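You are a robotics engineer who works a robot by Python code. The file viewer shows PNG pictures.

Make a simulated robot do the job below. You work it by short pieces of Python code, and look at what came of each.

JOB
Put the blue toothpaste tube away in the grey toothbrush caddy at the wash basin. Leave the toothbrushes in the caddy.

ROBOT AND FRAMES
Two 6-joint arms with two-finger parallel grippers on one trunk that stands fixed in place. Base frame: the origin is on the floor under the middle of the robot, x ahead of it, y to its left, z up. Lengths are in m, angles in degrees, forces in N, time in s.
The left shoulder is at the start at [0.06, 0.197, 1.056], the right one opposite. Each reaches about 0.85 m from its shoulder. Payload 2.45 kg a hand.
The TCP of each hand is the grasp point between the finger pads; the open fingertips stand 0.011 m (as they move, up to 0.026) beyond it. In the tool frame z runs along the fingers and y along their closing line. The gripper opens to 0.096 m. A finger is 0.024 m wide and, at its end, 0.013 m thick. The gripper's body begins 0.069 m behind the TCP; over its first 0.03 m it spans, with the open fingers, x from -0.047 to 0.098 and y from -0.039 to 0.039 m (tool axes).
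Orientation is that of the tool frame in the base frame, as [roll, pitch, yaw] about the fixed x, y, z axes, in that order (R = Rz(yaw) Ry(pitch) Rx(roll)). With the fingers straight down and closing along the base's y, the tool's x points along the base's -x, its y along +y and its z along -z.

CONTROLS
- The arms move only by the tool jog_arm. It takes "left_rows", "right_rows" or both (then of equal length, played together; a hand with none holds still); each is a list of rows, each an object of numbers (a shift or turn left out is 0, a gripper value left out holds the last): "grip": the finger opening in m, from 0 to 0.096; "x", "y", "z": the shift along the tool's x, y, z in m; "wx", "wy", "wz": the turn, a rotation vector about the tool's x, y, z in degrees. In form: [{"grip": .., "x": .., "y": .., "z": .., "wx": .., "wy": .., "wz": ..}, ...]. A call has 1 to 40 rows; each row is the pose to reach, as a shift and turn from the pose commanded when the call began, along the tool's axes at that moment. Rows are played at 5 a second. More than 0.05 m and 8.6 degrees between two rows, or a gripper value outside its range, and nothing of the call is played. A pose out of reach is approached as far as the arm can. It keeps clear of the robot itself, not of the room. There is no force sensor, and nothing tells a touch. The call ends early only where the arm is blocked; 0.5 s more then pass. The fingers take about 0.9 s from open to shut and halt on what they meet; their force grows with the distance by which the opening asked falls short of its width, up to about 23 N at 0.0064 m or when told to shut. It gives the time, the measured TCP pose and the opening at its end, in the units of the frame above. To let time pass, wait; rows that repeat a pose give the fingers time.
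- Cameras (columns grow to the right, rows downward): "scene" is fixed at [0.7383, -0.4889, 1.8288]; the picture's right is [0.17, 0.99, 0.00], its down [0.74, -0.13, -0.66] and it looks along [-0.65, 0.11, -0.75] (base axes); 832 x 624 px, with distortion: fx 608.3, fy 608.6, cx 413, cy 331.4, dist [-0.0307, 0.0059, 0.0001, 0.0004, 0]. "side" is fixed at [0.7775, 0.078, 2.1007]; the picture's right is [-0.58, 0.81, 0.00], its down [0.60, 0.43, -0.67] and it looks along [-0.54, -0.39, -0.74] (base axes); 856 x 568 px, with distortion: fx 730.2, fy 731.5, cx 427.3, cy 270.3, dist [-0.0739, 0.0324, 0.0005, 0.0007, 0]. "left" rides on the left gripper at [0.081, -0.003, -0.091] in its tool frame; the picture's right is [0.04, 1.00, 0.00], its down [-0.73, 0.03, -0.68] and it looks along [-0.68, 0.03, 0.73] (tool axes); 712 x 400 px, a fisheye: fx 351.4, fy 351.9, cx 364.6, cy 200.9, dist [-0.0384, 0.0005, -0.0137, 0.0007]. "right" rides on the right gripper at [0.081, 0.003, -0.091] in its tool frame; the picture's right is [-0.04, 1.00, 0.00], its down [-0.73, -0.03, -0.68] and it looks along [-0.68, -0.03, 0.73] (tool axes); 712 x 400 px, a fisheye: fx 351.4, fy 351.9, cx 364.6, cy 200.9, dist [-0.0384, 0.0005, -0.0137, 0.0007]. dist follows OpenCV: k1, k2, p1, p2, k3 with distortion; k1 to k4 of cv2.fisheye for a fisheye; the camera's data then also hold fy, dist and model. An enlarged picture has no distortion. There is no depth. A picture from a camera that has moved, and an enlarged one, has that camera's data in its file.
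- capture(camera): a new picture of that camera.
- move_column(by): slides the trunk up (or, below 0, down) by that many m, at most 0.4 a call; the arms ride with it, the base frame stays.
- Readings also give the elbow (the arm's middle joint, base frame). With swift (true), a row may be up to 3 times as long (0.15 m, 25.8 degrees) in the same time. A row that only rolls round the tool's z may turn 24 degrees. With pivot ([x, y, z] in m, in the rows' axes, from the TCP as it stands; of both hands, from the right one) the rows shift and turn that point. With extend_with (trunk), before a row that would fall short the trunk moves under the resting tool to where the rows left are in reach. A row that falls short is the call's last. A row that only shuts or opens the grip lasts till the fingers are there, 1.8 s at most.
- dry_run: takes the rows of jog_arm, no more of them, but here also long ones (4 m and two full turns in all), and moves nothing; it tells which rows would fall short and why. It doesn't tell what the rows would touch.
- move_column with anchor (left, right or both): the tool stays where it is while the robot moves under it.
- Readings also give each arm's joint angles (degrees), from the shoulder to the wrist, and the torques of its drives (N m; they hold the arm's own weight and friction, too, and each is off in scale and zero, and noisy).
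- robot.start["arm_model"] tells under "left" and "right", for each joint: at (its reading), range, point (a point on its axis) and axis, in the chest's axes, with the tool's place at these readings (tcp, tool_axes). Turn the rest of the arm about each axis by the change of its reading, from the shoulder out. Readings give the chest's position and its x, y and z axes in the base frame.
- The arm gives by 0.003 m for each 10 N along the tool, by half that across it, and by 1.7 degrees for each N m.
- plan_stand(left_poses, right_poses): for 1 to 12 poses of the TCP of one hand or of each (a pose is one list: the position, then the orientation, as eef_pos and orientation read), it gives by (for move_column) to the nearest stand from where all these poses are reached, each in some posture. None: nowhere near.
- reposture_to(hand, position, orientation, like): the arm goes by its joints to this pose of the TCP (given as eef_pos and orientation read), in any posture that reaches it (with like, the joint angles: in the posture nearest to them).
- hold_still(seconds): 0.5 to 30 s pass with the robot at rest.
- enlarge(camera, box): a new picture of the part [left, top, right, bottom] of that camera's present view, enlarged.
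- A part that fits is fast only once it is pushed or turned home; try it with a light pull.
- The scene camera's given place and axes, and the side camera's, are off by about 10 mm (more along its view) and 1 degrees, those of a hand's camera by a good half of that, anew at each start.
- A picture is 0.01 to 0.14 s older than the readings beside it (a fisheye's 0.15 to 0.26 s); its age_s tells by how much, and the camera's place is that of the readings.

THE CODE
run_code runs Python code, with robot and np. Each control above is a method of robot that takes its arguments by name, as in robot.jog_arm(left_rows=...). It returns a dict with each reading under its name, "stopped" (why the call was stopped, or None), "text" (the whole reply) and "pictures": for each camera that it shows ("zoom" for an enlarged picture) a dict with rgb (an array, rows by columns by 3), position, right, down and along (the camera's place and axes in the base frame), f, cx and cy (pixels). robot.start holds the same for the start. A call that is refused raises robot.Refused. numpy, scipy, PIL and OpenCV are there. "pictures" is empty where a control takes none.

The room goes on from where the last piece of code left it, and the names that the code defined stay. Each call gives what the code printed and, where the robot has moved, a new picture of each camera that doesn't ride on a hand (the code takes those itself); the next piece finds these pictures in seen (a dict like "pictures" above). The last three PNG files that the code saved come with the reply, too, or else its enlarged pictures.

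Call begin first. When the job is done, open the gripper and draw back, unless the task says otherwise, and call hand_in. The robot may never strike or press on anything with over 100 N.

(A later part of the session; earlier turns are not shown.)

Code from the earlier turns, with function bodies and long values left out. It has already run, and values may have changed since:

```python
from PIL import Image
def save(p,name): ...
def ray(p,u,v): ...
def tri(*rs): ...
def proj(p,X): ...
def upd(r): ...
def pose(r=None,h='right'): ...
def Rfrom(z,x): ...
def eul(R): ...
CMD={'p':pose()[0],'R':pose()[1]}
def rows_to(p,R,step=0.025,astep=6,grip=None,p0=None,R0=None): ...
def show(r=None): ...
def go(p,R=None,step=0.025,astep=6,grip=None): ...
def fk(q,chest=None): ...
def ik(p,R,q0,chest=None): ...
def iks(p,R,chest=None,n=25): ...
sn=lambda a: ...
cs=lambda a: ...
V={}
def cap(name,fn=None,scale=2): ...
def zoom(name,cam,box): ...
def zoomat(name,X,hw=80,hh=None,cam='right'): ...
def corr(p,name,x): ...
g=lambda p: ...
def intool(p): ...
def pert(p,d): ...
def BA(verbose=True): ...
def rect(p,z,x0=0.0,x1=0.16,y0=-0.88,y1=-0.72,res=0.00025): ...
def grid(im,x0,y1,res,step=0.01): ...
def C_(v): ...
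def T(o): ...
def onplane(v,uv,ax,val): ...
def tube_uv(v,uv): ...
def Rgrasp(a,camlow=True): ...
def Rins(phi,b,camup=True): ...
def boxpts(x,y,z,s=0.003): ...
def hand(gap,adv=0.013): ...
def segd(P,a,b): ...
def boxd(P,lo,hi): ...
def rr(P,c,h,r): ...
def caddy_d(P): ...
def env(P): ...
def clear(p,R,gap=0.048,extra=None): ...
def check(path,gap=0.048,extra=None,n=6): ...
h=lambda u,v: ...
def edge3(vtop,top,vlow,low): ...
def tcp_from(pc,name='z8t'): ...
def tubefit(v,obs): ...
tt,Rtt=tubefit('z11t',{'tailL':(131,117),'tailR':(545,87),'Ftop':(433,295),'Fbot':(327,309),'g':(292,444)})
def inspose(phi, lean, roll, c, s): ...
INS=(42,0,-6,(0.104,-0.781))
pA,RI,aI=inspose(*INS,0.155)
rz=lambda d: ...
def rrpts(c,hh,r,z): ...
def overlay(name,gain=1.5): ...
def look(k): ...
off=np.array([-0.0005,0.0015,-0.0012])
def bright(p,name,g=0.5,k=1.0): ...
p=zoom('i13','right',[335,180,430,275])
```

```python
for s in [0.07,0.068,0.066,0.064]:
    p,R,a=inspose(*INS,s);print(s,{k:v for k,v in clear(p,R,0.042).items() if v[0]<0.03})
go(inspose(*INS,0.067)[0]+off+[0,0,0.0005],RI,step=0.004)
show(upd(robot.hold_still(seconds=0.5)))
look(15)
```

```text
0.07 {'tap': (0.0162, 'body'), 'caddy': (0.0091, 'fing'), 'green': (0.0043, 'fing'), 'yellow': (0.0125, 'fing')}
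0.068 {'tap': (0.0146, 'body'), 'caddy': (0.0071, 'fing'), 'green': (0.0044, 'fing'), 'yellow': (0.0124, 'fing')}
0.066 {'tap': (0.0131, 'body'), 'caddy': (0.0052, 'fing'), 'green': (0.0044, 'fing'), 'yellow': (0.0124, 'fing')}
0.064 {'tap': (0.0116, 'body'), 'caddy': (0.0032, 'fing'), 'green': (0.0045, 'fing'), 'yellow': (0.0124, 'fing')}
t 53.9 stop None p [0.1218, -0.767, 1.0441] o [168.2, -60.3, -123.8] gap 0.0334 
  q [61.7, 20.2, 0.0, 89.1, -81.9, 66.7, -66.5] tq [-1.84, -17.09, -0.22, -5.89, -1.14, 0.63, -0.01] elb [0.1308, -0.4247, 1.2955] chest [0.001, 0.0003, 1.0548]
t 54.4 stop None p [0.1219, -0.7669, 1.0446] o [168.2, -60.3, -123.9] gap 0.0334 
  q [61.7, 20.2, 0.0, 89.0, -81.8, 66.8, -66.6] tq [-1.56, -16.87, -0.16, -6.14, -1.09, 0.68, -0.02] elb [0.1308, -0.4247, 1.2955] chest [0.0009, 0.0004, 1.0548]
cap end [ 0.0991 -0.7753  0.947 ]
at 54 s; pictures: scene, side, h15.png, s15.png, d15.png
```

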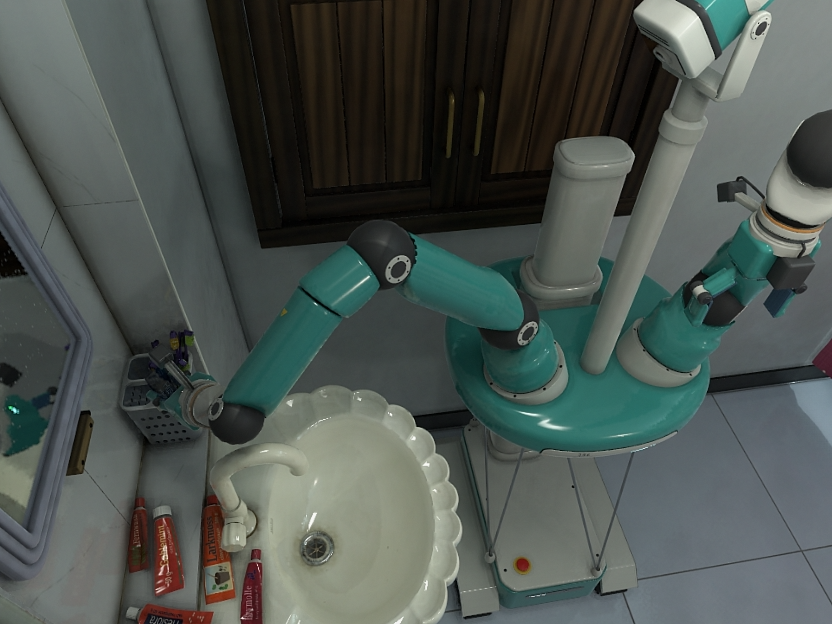

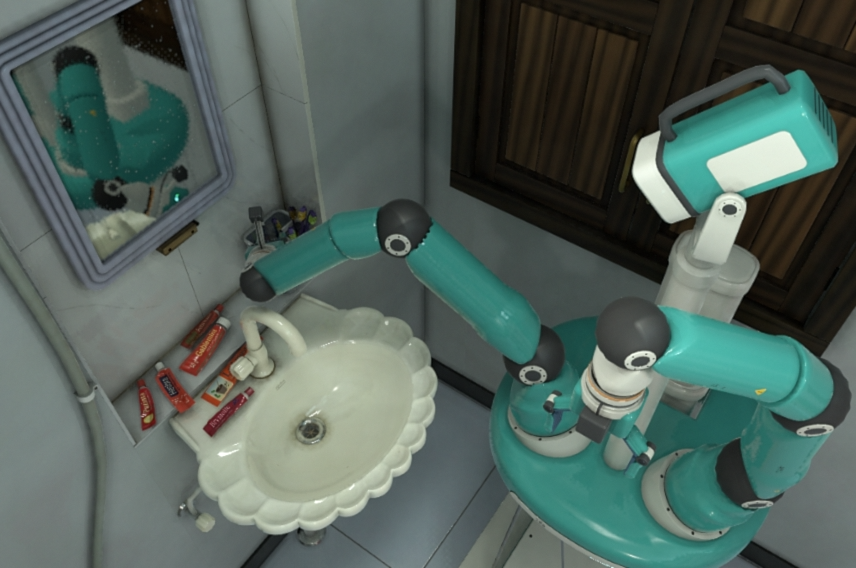

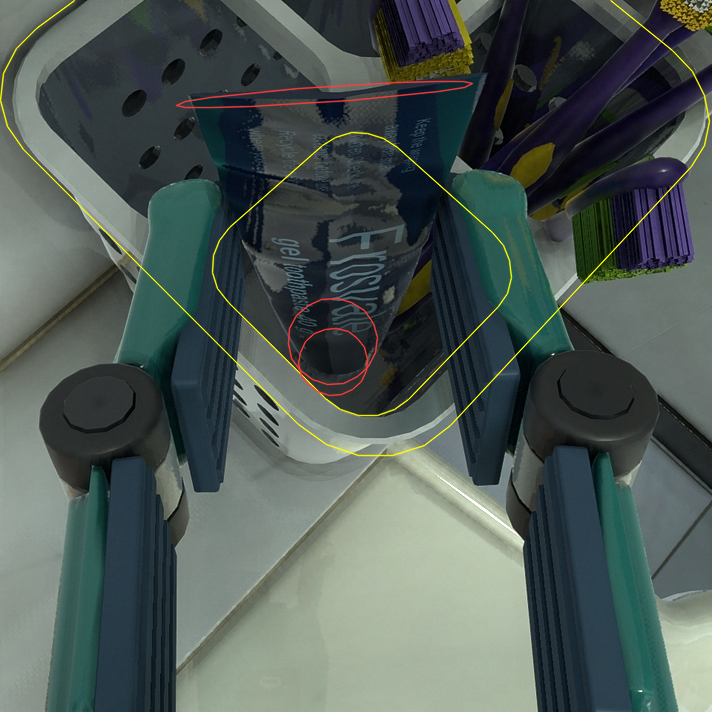

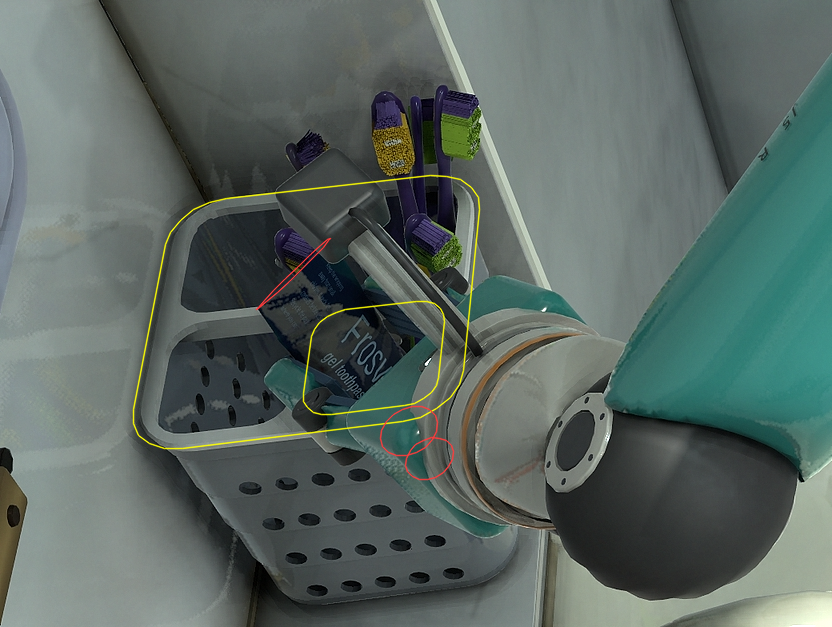

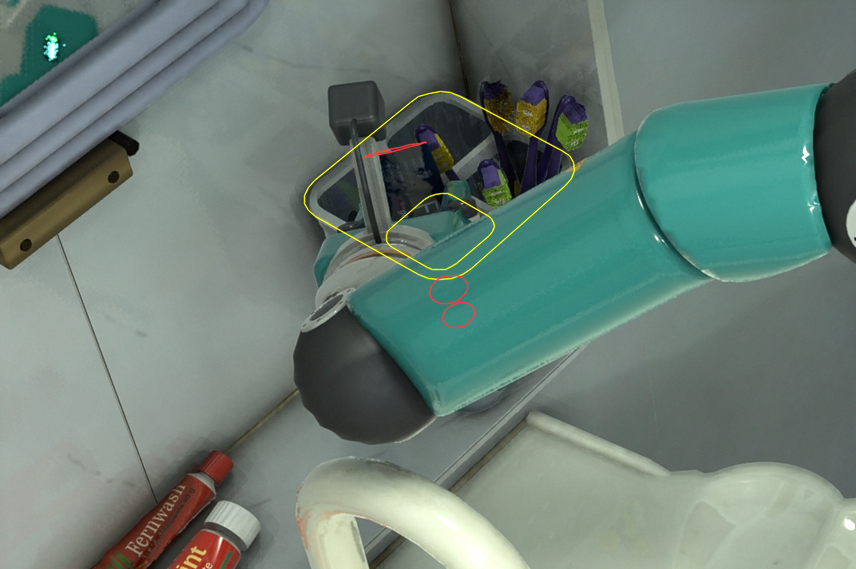

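```python
go(CMD['p']+aI*0.0025,RI,step=0.002)
r=upd(robot.jog_arm(right_rows=[{'grip':g} for g in [0.030,0.034,0.038,0.041,0.041,0.041]]));show()
show(upd(robot.hold_still(seconds=1.0)))
zoom('h16','right',[250,90,510,350]);bright(V['h16'],'h16.png',0.8,1.5)
zoom('s16','scene',[105,310,255,450]);bright(V['s16'],'s16.png',0.8,1.5)
```

```text
t 55.3 stop None p [0.1209, -0.7667, 1.042] o [168.3, -60.3, -123.9] gap 0.0334 
  q [61.8, 20.5, 0.0, 89.0, -82.0, 66.6, -66.3] tq [-1.88, -16.38, -0.25, -5.79, -1.05, 0.78, 0.02] elb [0.129, -0.4255, 1.2916] chest [0.0009, 0.0004, 1.0548]
t 56.8 stop None p [0.1205, -0.7666, 1.042] o [167.9, -60.4, -123.8] gap 0.041 
  q [61.8, 20.5, 0.0, 89.0, -82.1, 66.6, -66.3] tq [-1.86, -16.55, -0.18, -6.13, -0.96, 0.71, -0.08] elb [0.129, -0.4255, 1.2916] chest [0.0009, 0.0004, 1.0548]
t 57.8 stop None p [0.1206, -0.7666, 1.0419] o [168.0, -60.4, -123.8] gap 0.041 
  q [61.8, 20.5, 0.0, 89.0, -82.1, 66.6, -66.3] tq [-1.58, -16.63, -0.25, -5.89, -1.01, 0.64, -0.02] elb [0.129, -0.4255, 1.2916] chest [0.0009, 0.0004, 1.0548]
at 58 s; pictures: scene, side, h16.png, s16.png
```

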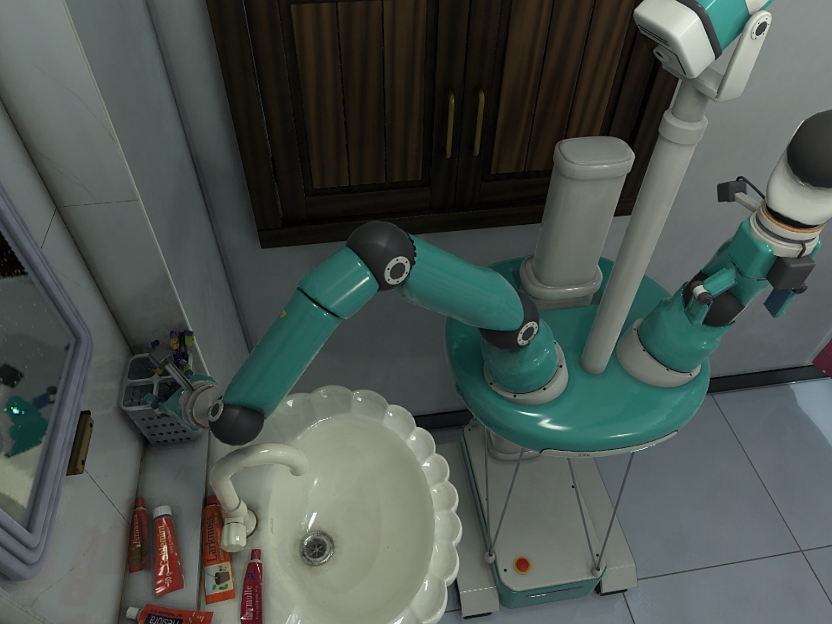

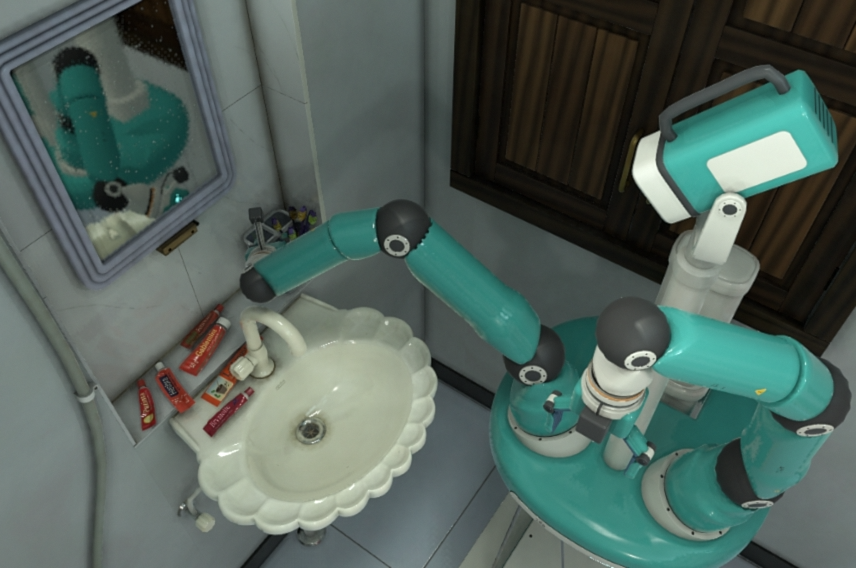

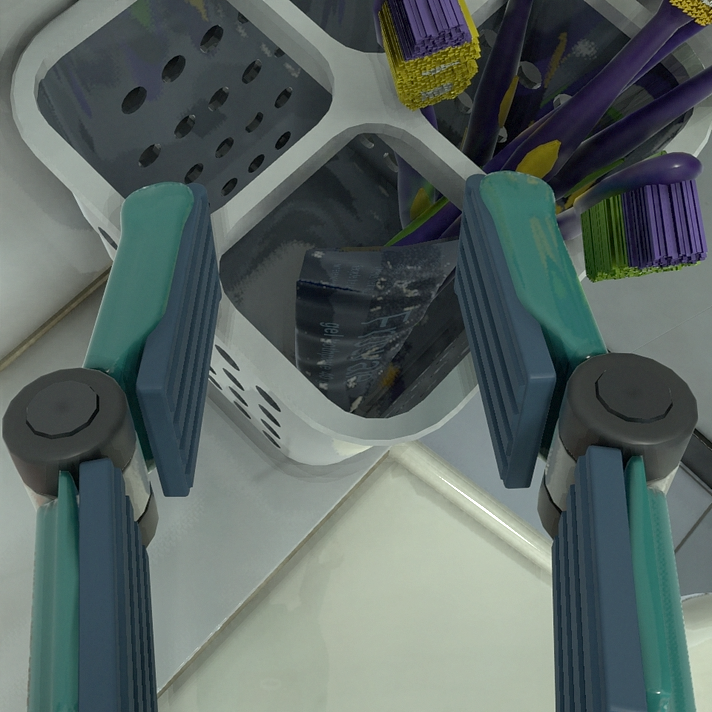

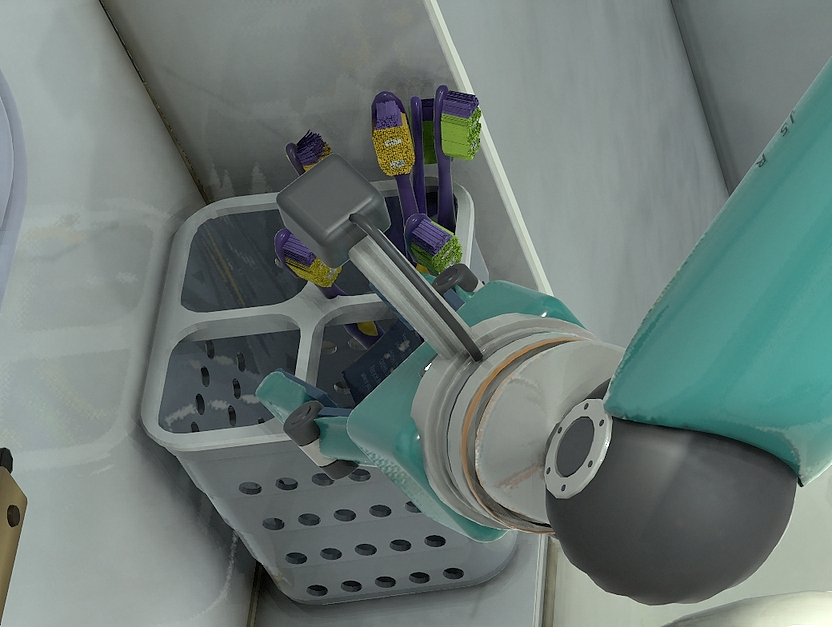

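```python
p1=CMD['p']-aI*0.012-RI[:,2]*0.008;p2=p1+np.array([0.012,0.018,0.06]);p3=np.array([0.15,-0.68,1.18]);p4=np.array([0.16,-0.63,1.22])
check([(p1,RI),(p2,RI),(p3,RI),(p4,RI)],0.041)
go(p1,RI,step=0.005);go(p2,RI,step=0.012)
zoom('h17','right',[270,100,470,300]);bright(V['h17'],'h17.png',0.7,1.8)
go(p3,RI,step=0.02);go(p4,RI,step=0.02,grip=0.096)
show(upd(robot.hold_still(seconds=2.0)))
zoom('s17','scene',[110,320,230,450]);bright(V['s17'],'s17.png',0.8,1.5)
```

```text
[ 0.1271 -0.7624  1.0555] [ 61.  19.   0.  89. -81.  68. -68.] err 0.0 elbow [ 0.13 -0.42  1.3 ] wrist [ 0.27 -0.63  1.16] {'tap': (0.0121, 'body'), 'caddy': (0.0057, 'fing'), 'green': (0.0034, 'fing'), 'yellow': (0.0144, 'fing'), 'brushes': (0.0393, 'fing'), 'wall': (0.054, 'fing'), 'mirror': (0.0344, 'cam')}
[ 0.1391 -0.7444  1.1155] [ 56.  14.   0.  87. -78.  73. -75.] err 0.0 elbow [ 0.12 -0.39  1.32] wrist [ 0.28 -0.61  1.22] {'tap': (0.0275, 'body'), 'caddy': (0.0296, 'fing'), 'green': (0.0018, 'fing'), 'yellow': (0.0246, 'fing'), 'brushes': (0.0464, 'fing'), 'mirror': (0.0406, 'cam')}
[ 0.15 -0.68  1.18] [ 47.   3.   0.  93. -76.  83. -77.] err 0.0 elbow [ 0.1  -0.35  1.35] wrist [ 0.29 -0.55  1.29] {'green': (0.0495, 'fing'), 'mirror': (0.046, 'fing')}
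[ 0.16 -0.63  1.22] [ 38.  -2.   0.  95. -75.  93. -78.] err 0.0 elbow [ 0.08 -0.32  1.37] wrist [ 0.3  -0.5   1.33] {}
t 59.1 stop None p [0.1268, -0.7637, 1.0583] o [168.1, -60.4, -123.8] gap 0.041 
  q [60.5, 19.3, 0.0, 88.1, -80.9, 68.2, -68.3] tq [-1.49, -15.9, -0.16, -5.98, -1.08, 0.61, 0.0] elb [0.1279, -0.4198, 1.2992] chest [0.0009, 0.0004, 1.0548]
t 60.7 stop None p [0.1386, -0.7434, 1.1169] o [168.2, -60.3, -123.9] gap 0.041 
  q [56.3, 13.4, 0.0, 86.9, -77.7, 73.5, -75.0] tq [-1.93, -14.66, -0.24, -6.42, -1.09, 0.55, -0.06] elb [0.1208, -0.3936, 1.323] chest [0.0008, 0.0004, 1.0548]
t 62.1 stop None p [0.1506, -0.6806, 1.1814] o [168.1, -60.4, -123.9] gap 0.041 
  q [46.9, 3.3, 0.0, 92.3, -75.9, 83.6, -77.5] tq [-1.05, -11.67, -0.25, -6.33, -1.12, 0.45, -0.06] elb [0.097, -0.3512, 1.3556] chest [0.0009, 0.0005, 1.0548]
t 63.4 stop None p [0.1595, -0.6327, 1.2217] o [168.0, -60.4, -123.8] gap 0.0961 
  q [38.2, -2.2, 0.0, 94.2, -75.3, 92.9, -78.8] tq [-1.49, -9.55, -0.2, -5.73, -1.13, 0.48, 0.04] elb [0.0783, -0.3249, 1.3665] chest [0.0008, 0.0004, 1.0548]
t 65.4 stop None p [0.1598, -0.6325, 1.2215] o [167.9, -60.4, -123.6] gap 0.0961 
  q [38.2, -2.2, 0.0, 94.2, -75.3, 93.0, -78.7] tq [-1.32, -9.98, -0.29, -5.94, -1.21, 0.38, -0.02] elb [0.0775, -0.3254, 1.3695] chest [0.0009, 0.0005, 1.0548]
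at 65 s; pictures: scene, side, h17.png, s17.png
```

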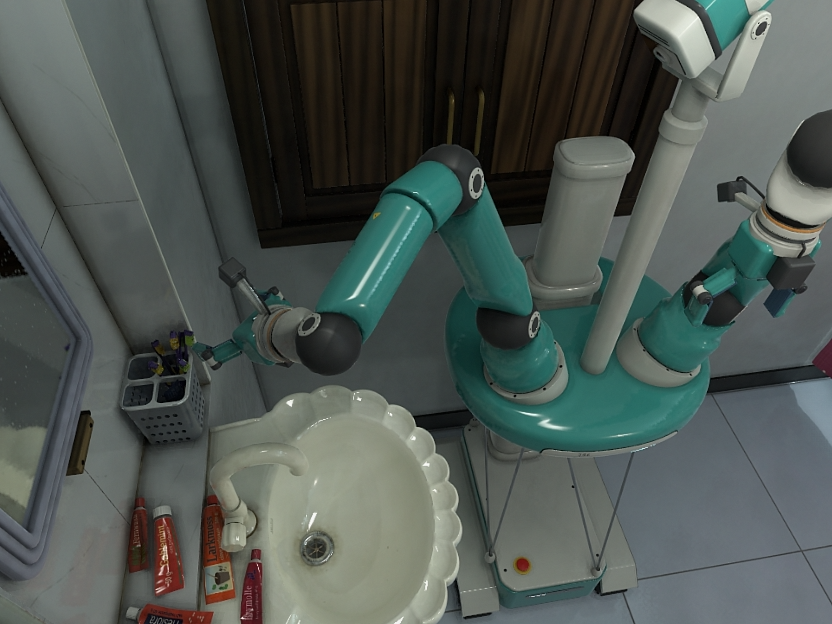

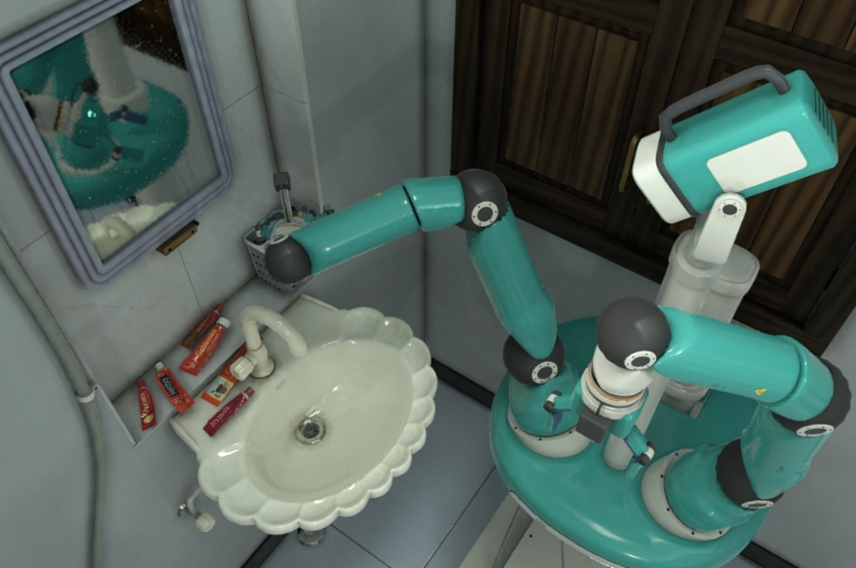

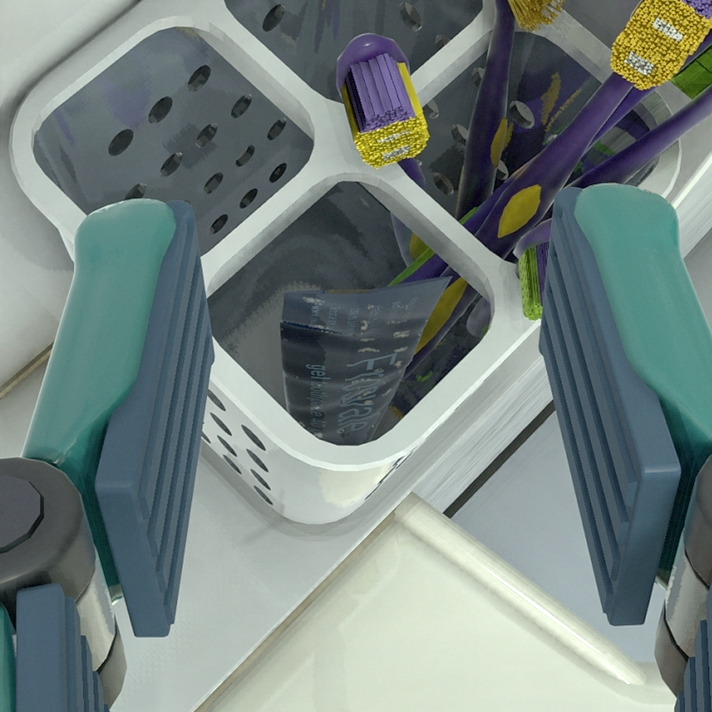

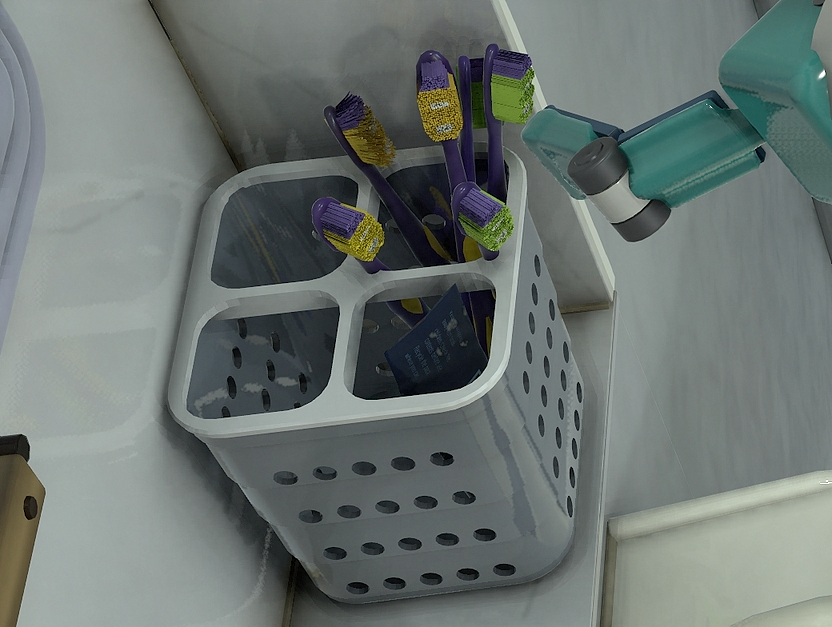

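```python
print(robot.dry_run(right_rows=rows_to([0.16,-0.55,1.25],RI))['text'])
go([0.16,-0.55,1.25],RI,step=0.02)
show(upd(robot.hold_still(seconds=3.0)))
zoom('s18','scene',[100,310,340,624]);bright(V['s18'],'s18.png',0.8,1.3)
```

```text
every row is in reach
t 66.8 stop None p [0.1611, -0.5518, 1.2511] o [168.0, -60.4, -123.6] gap 0.0961 
  q [23.1, -9.6, 0.0, 101.6, -74.1, 107.4, -74.7] tq [-1.38, -6.6, -0.16, -5.87, -1.04, 0.53, -0.07] elb [0.0409, -0.3031, 1.373] chest [0.0009, 0.0004, 1.0548]
t 69.8 stop None p [0.161, -0.5521, 1.2511] o [167.9, -60.4, -123.6] gap 0.0961 
  q [23.2, -9.5, 0.0, 101.5, -74.1, 107.5, -74.8] tq [-1.11, -6.52, -0.22, -5.52, -1.12, 0.47, -0.02] elb [0.0413, -0.305, 1.3769] chest [0.0009, 0.0005, 1.0548]
at 70 s; pictures: scene, side, s18.png
```

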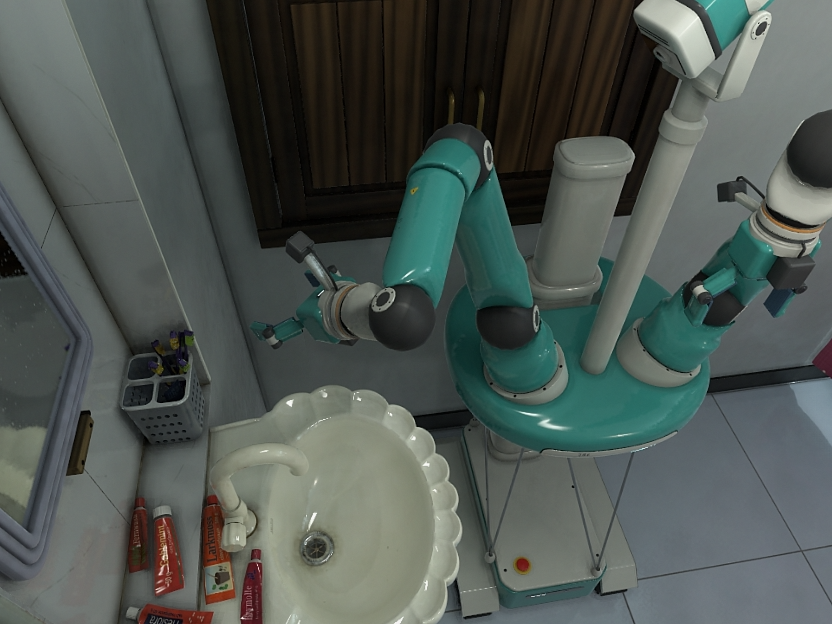

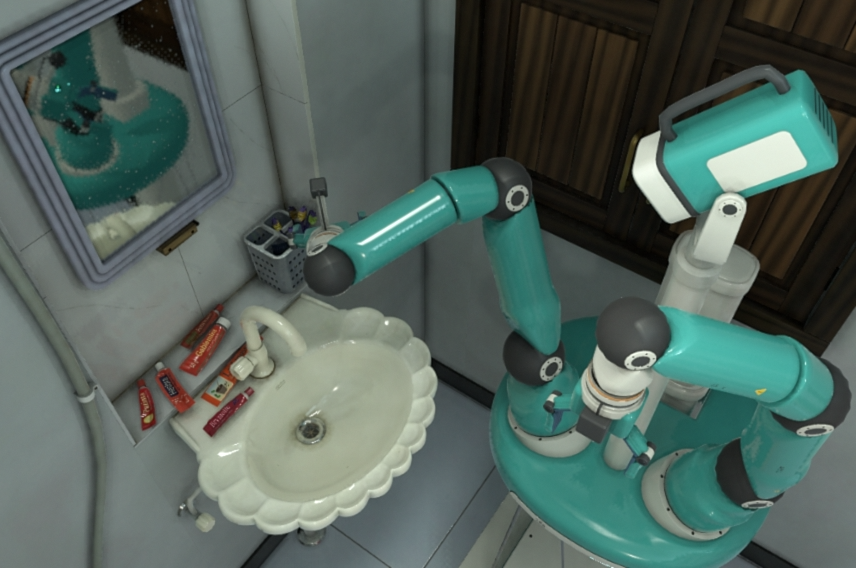

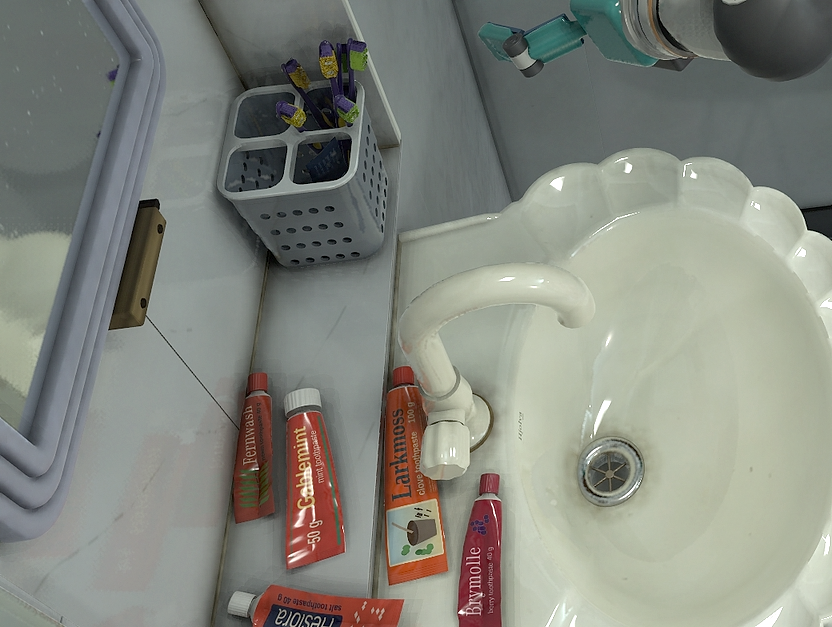

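Request:
hand_in()

```text
Handed in.
```

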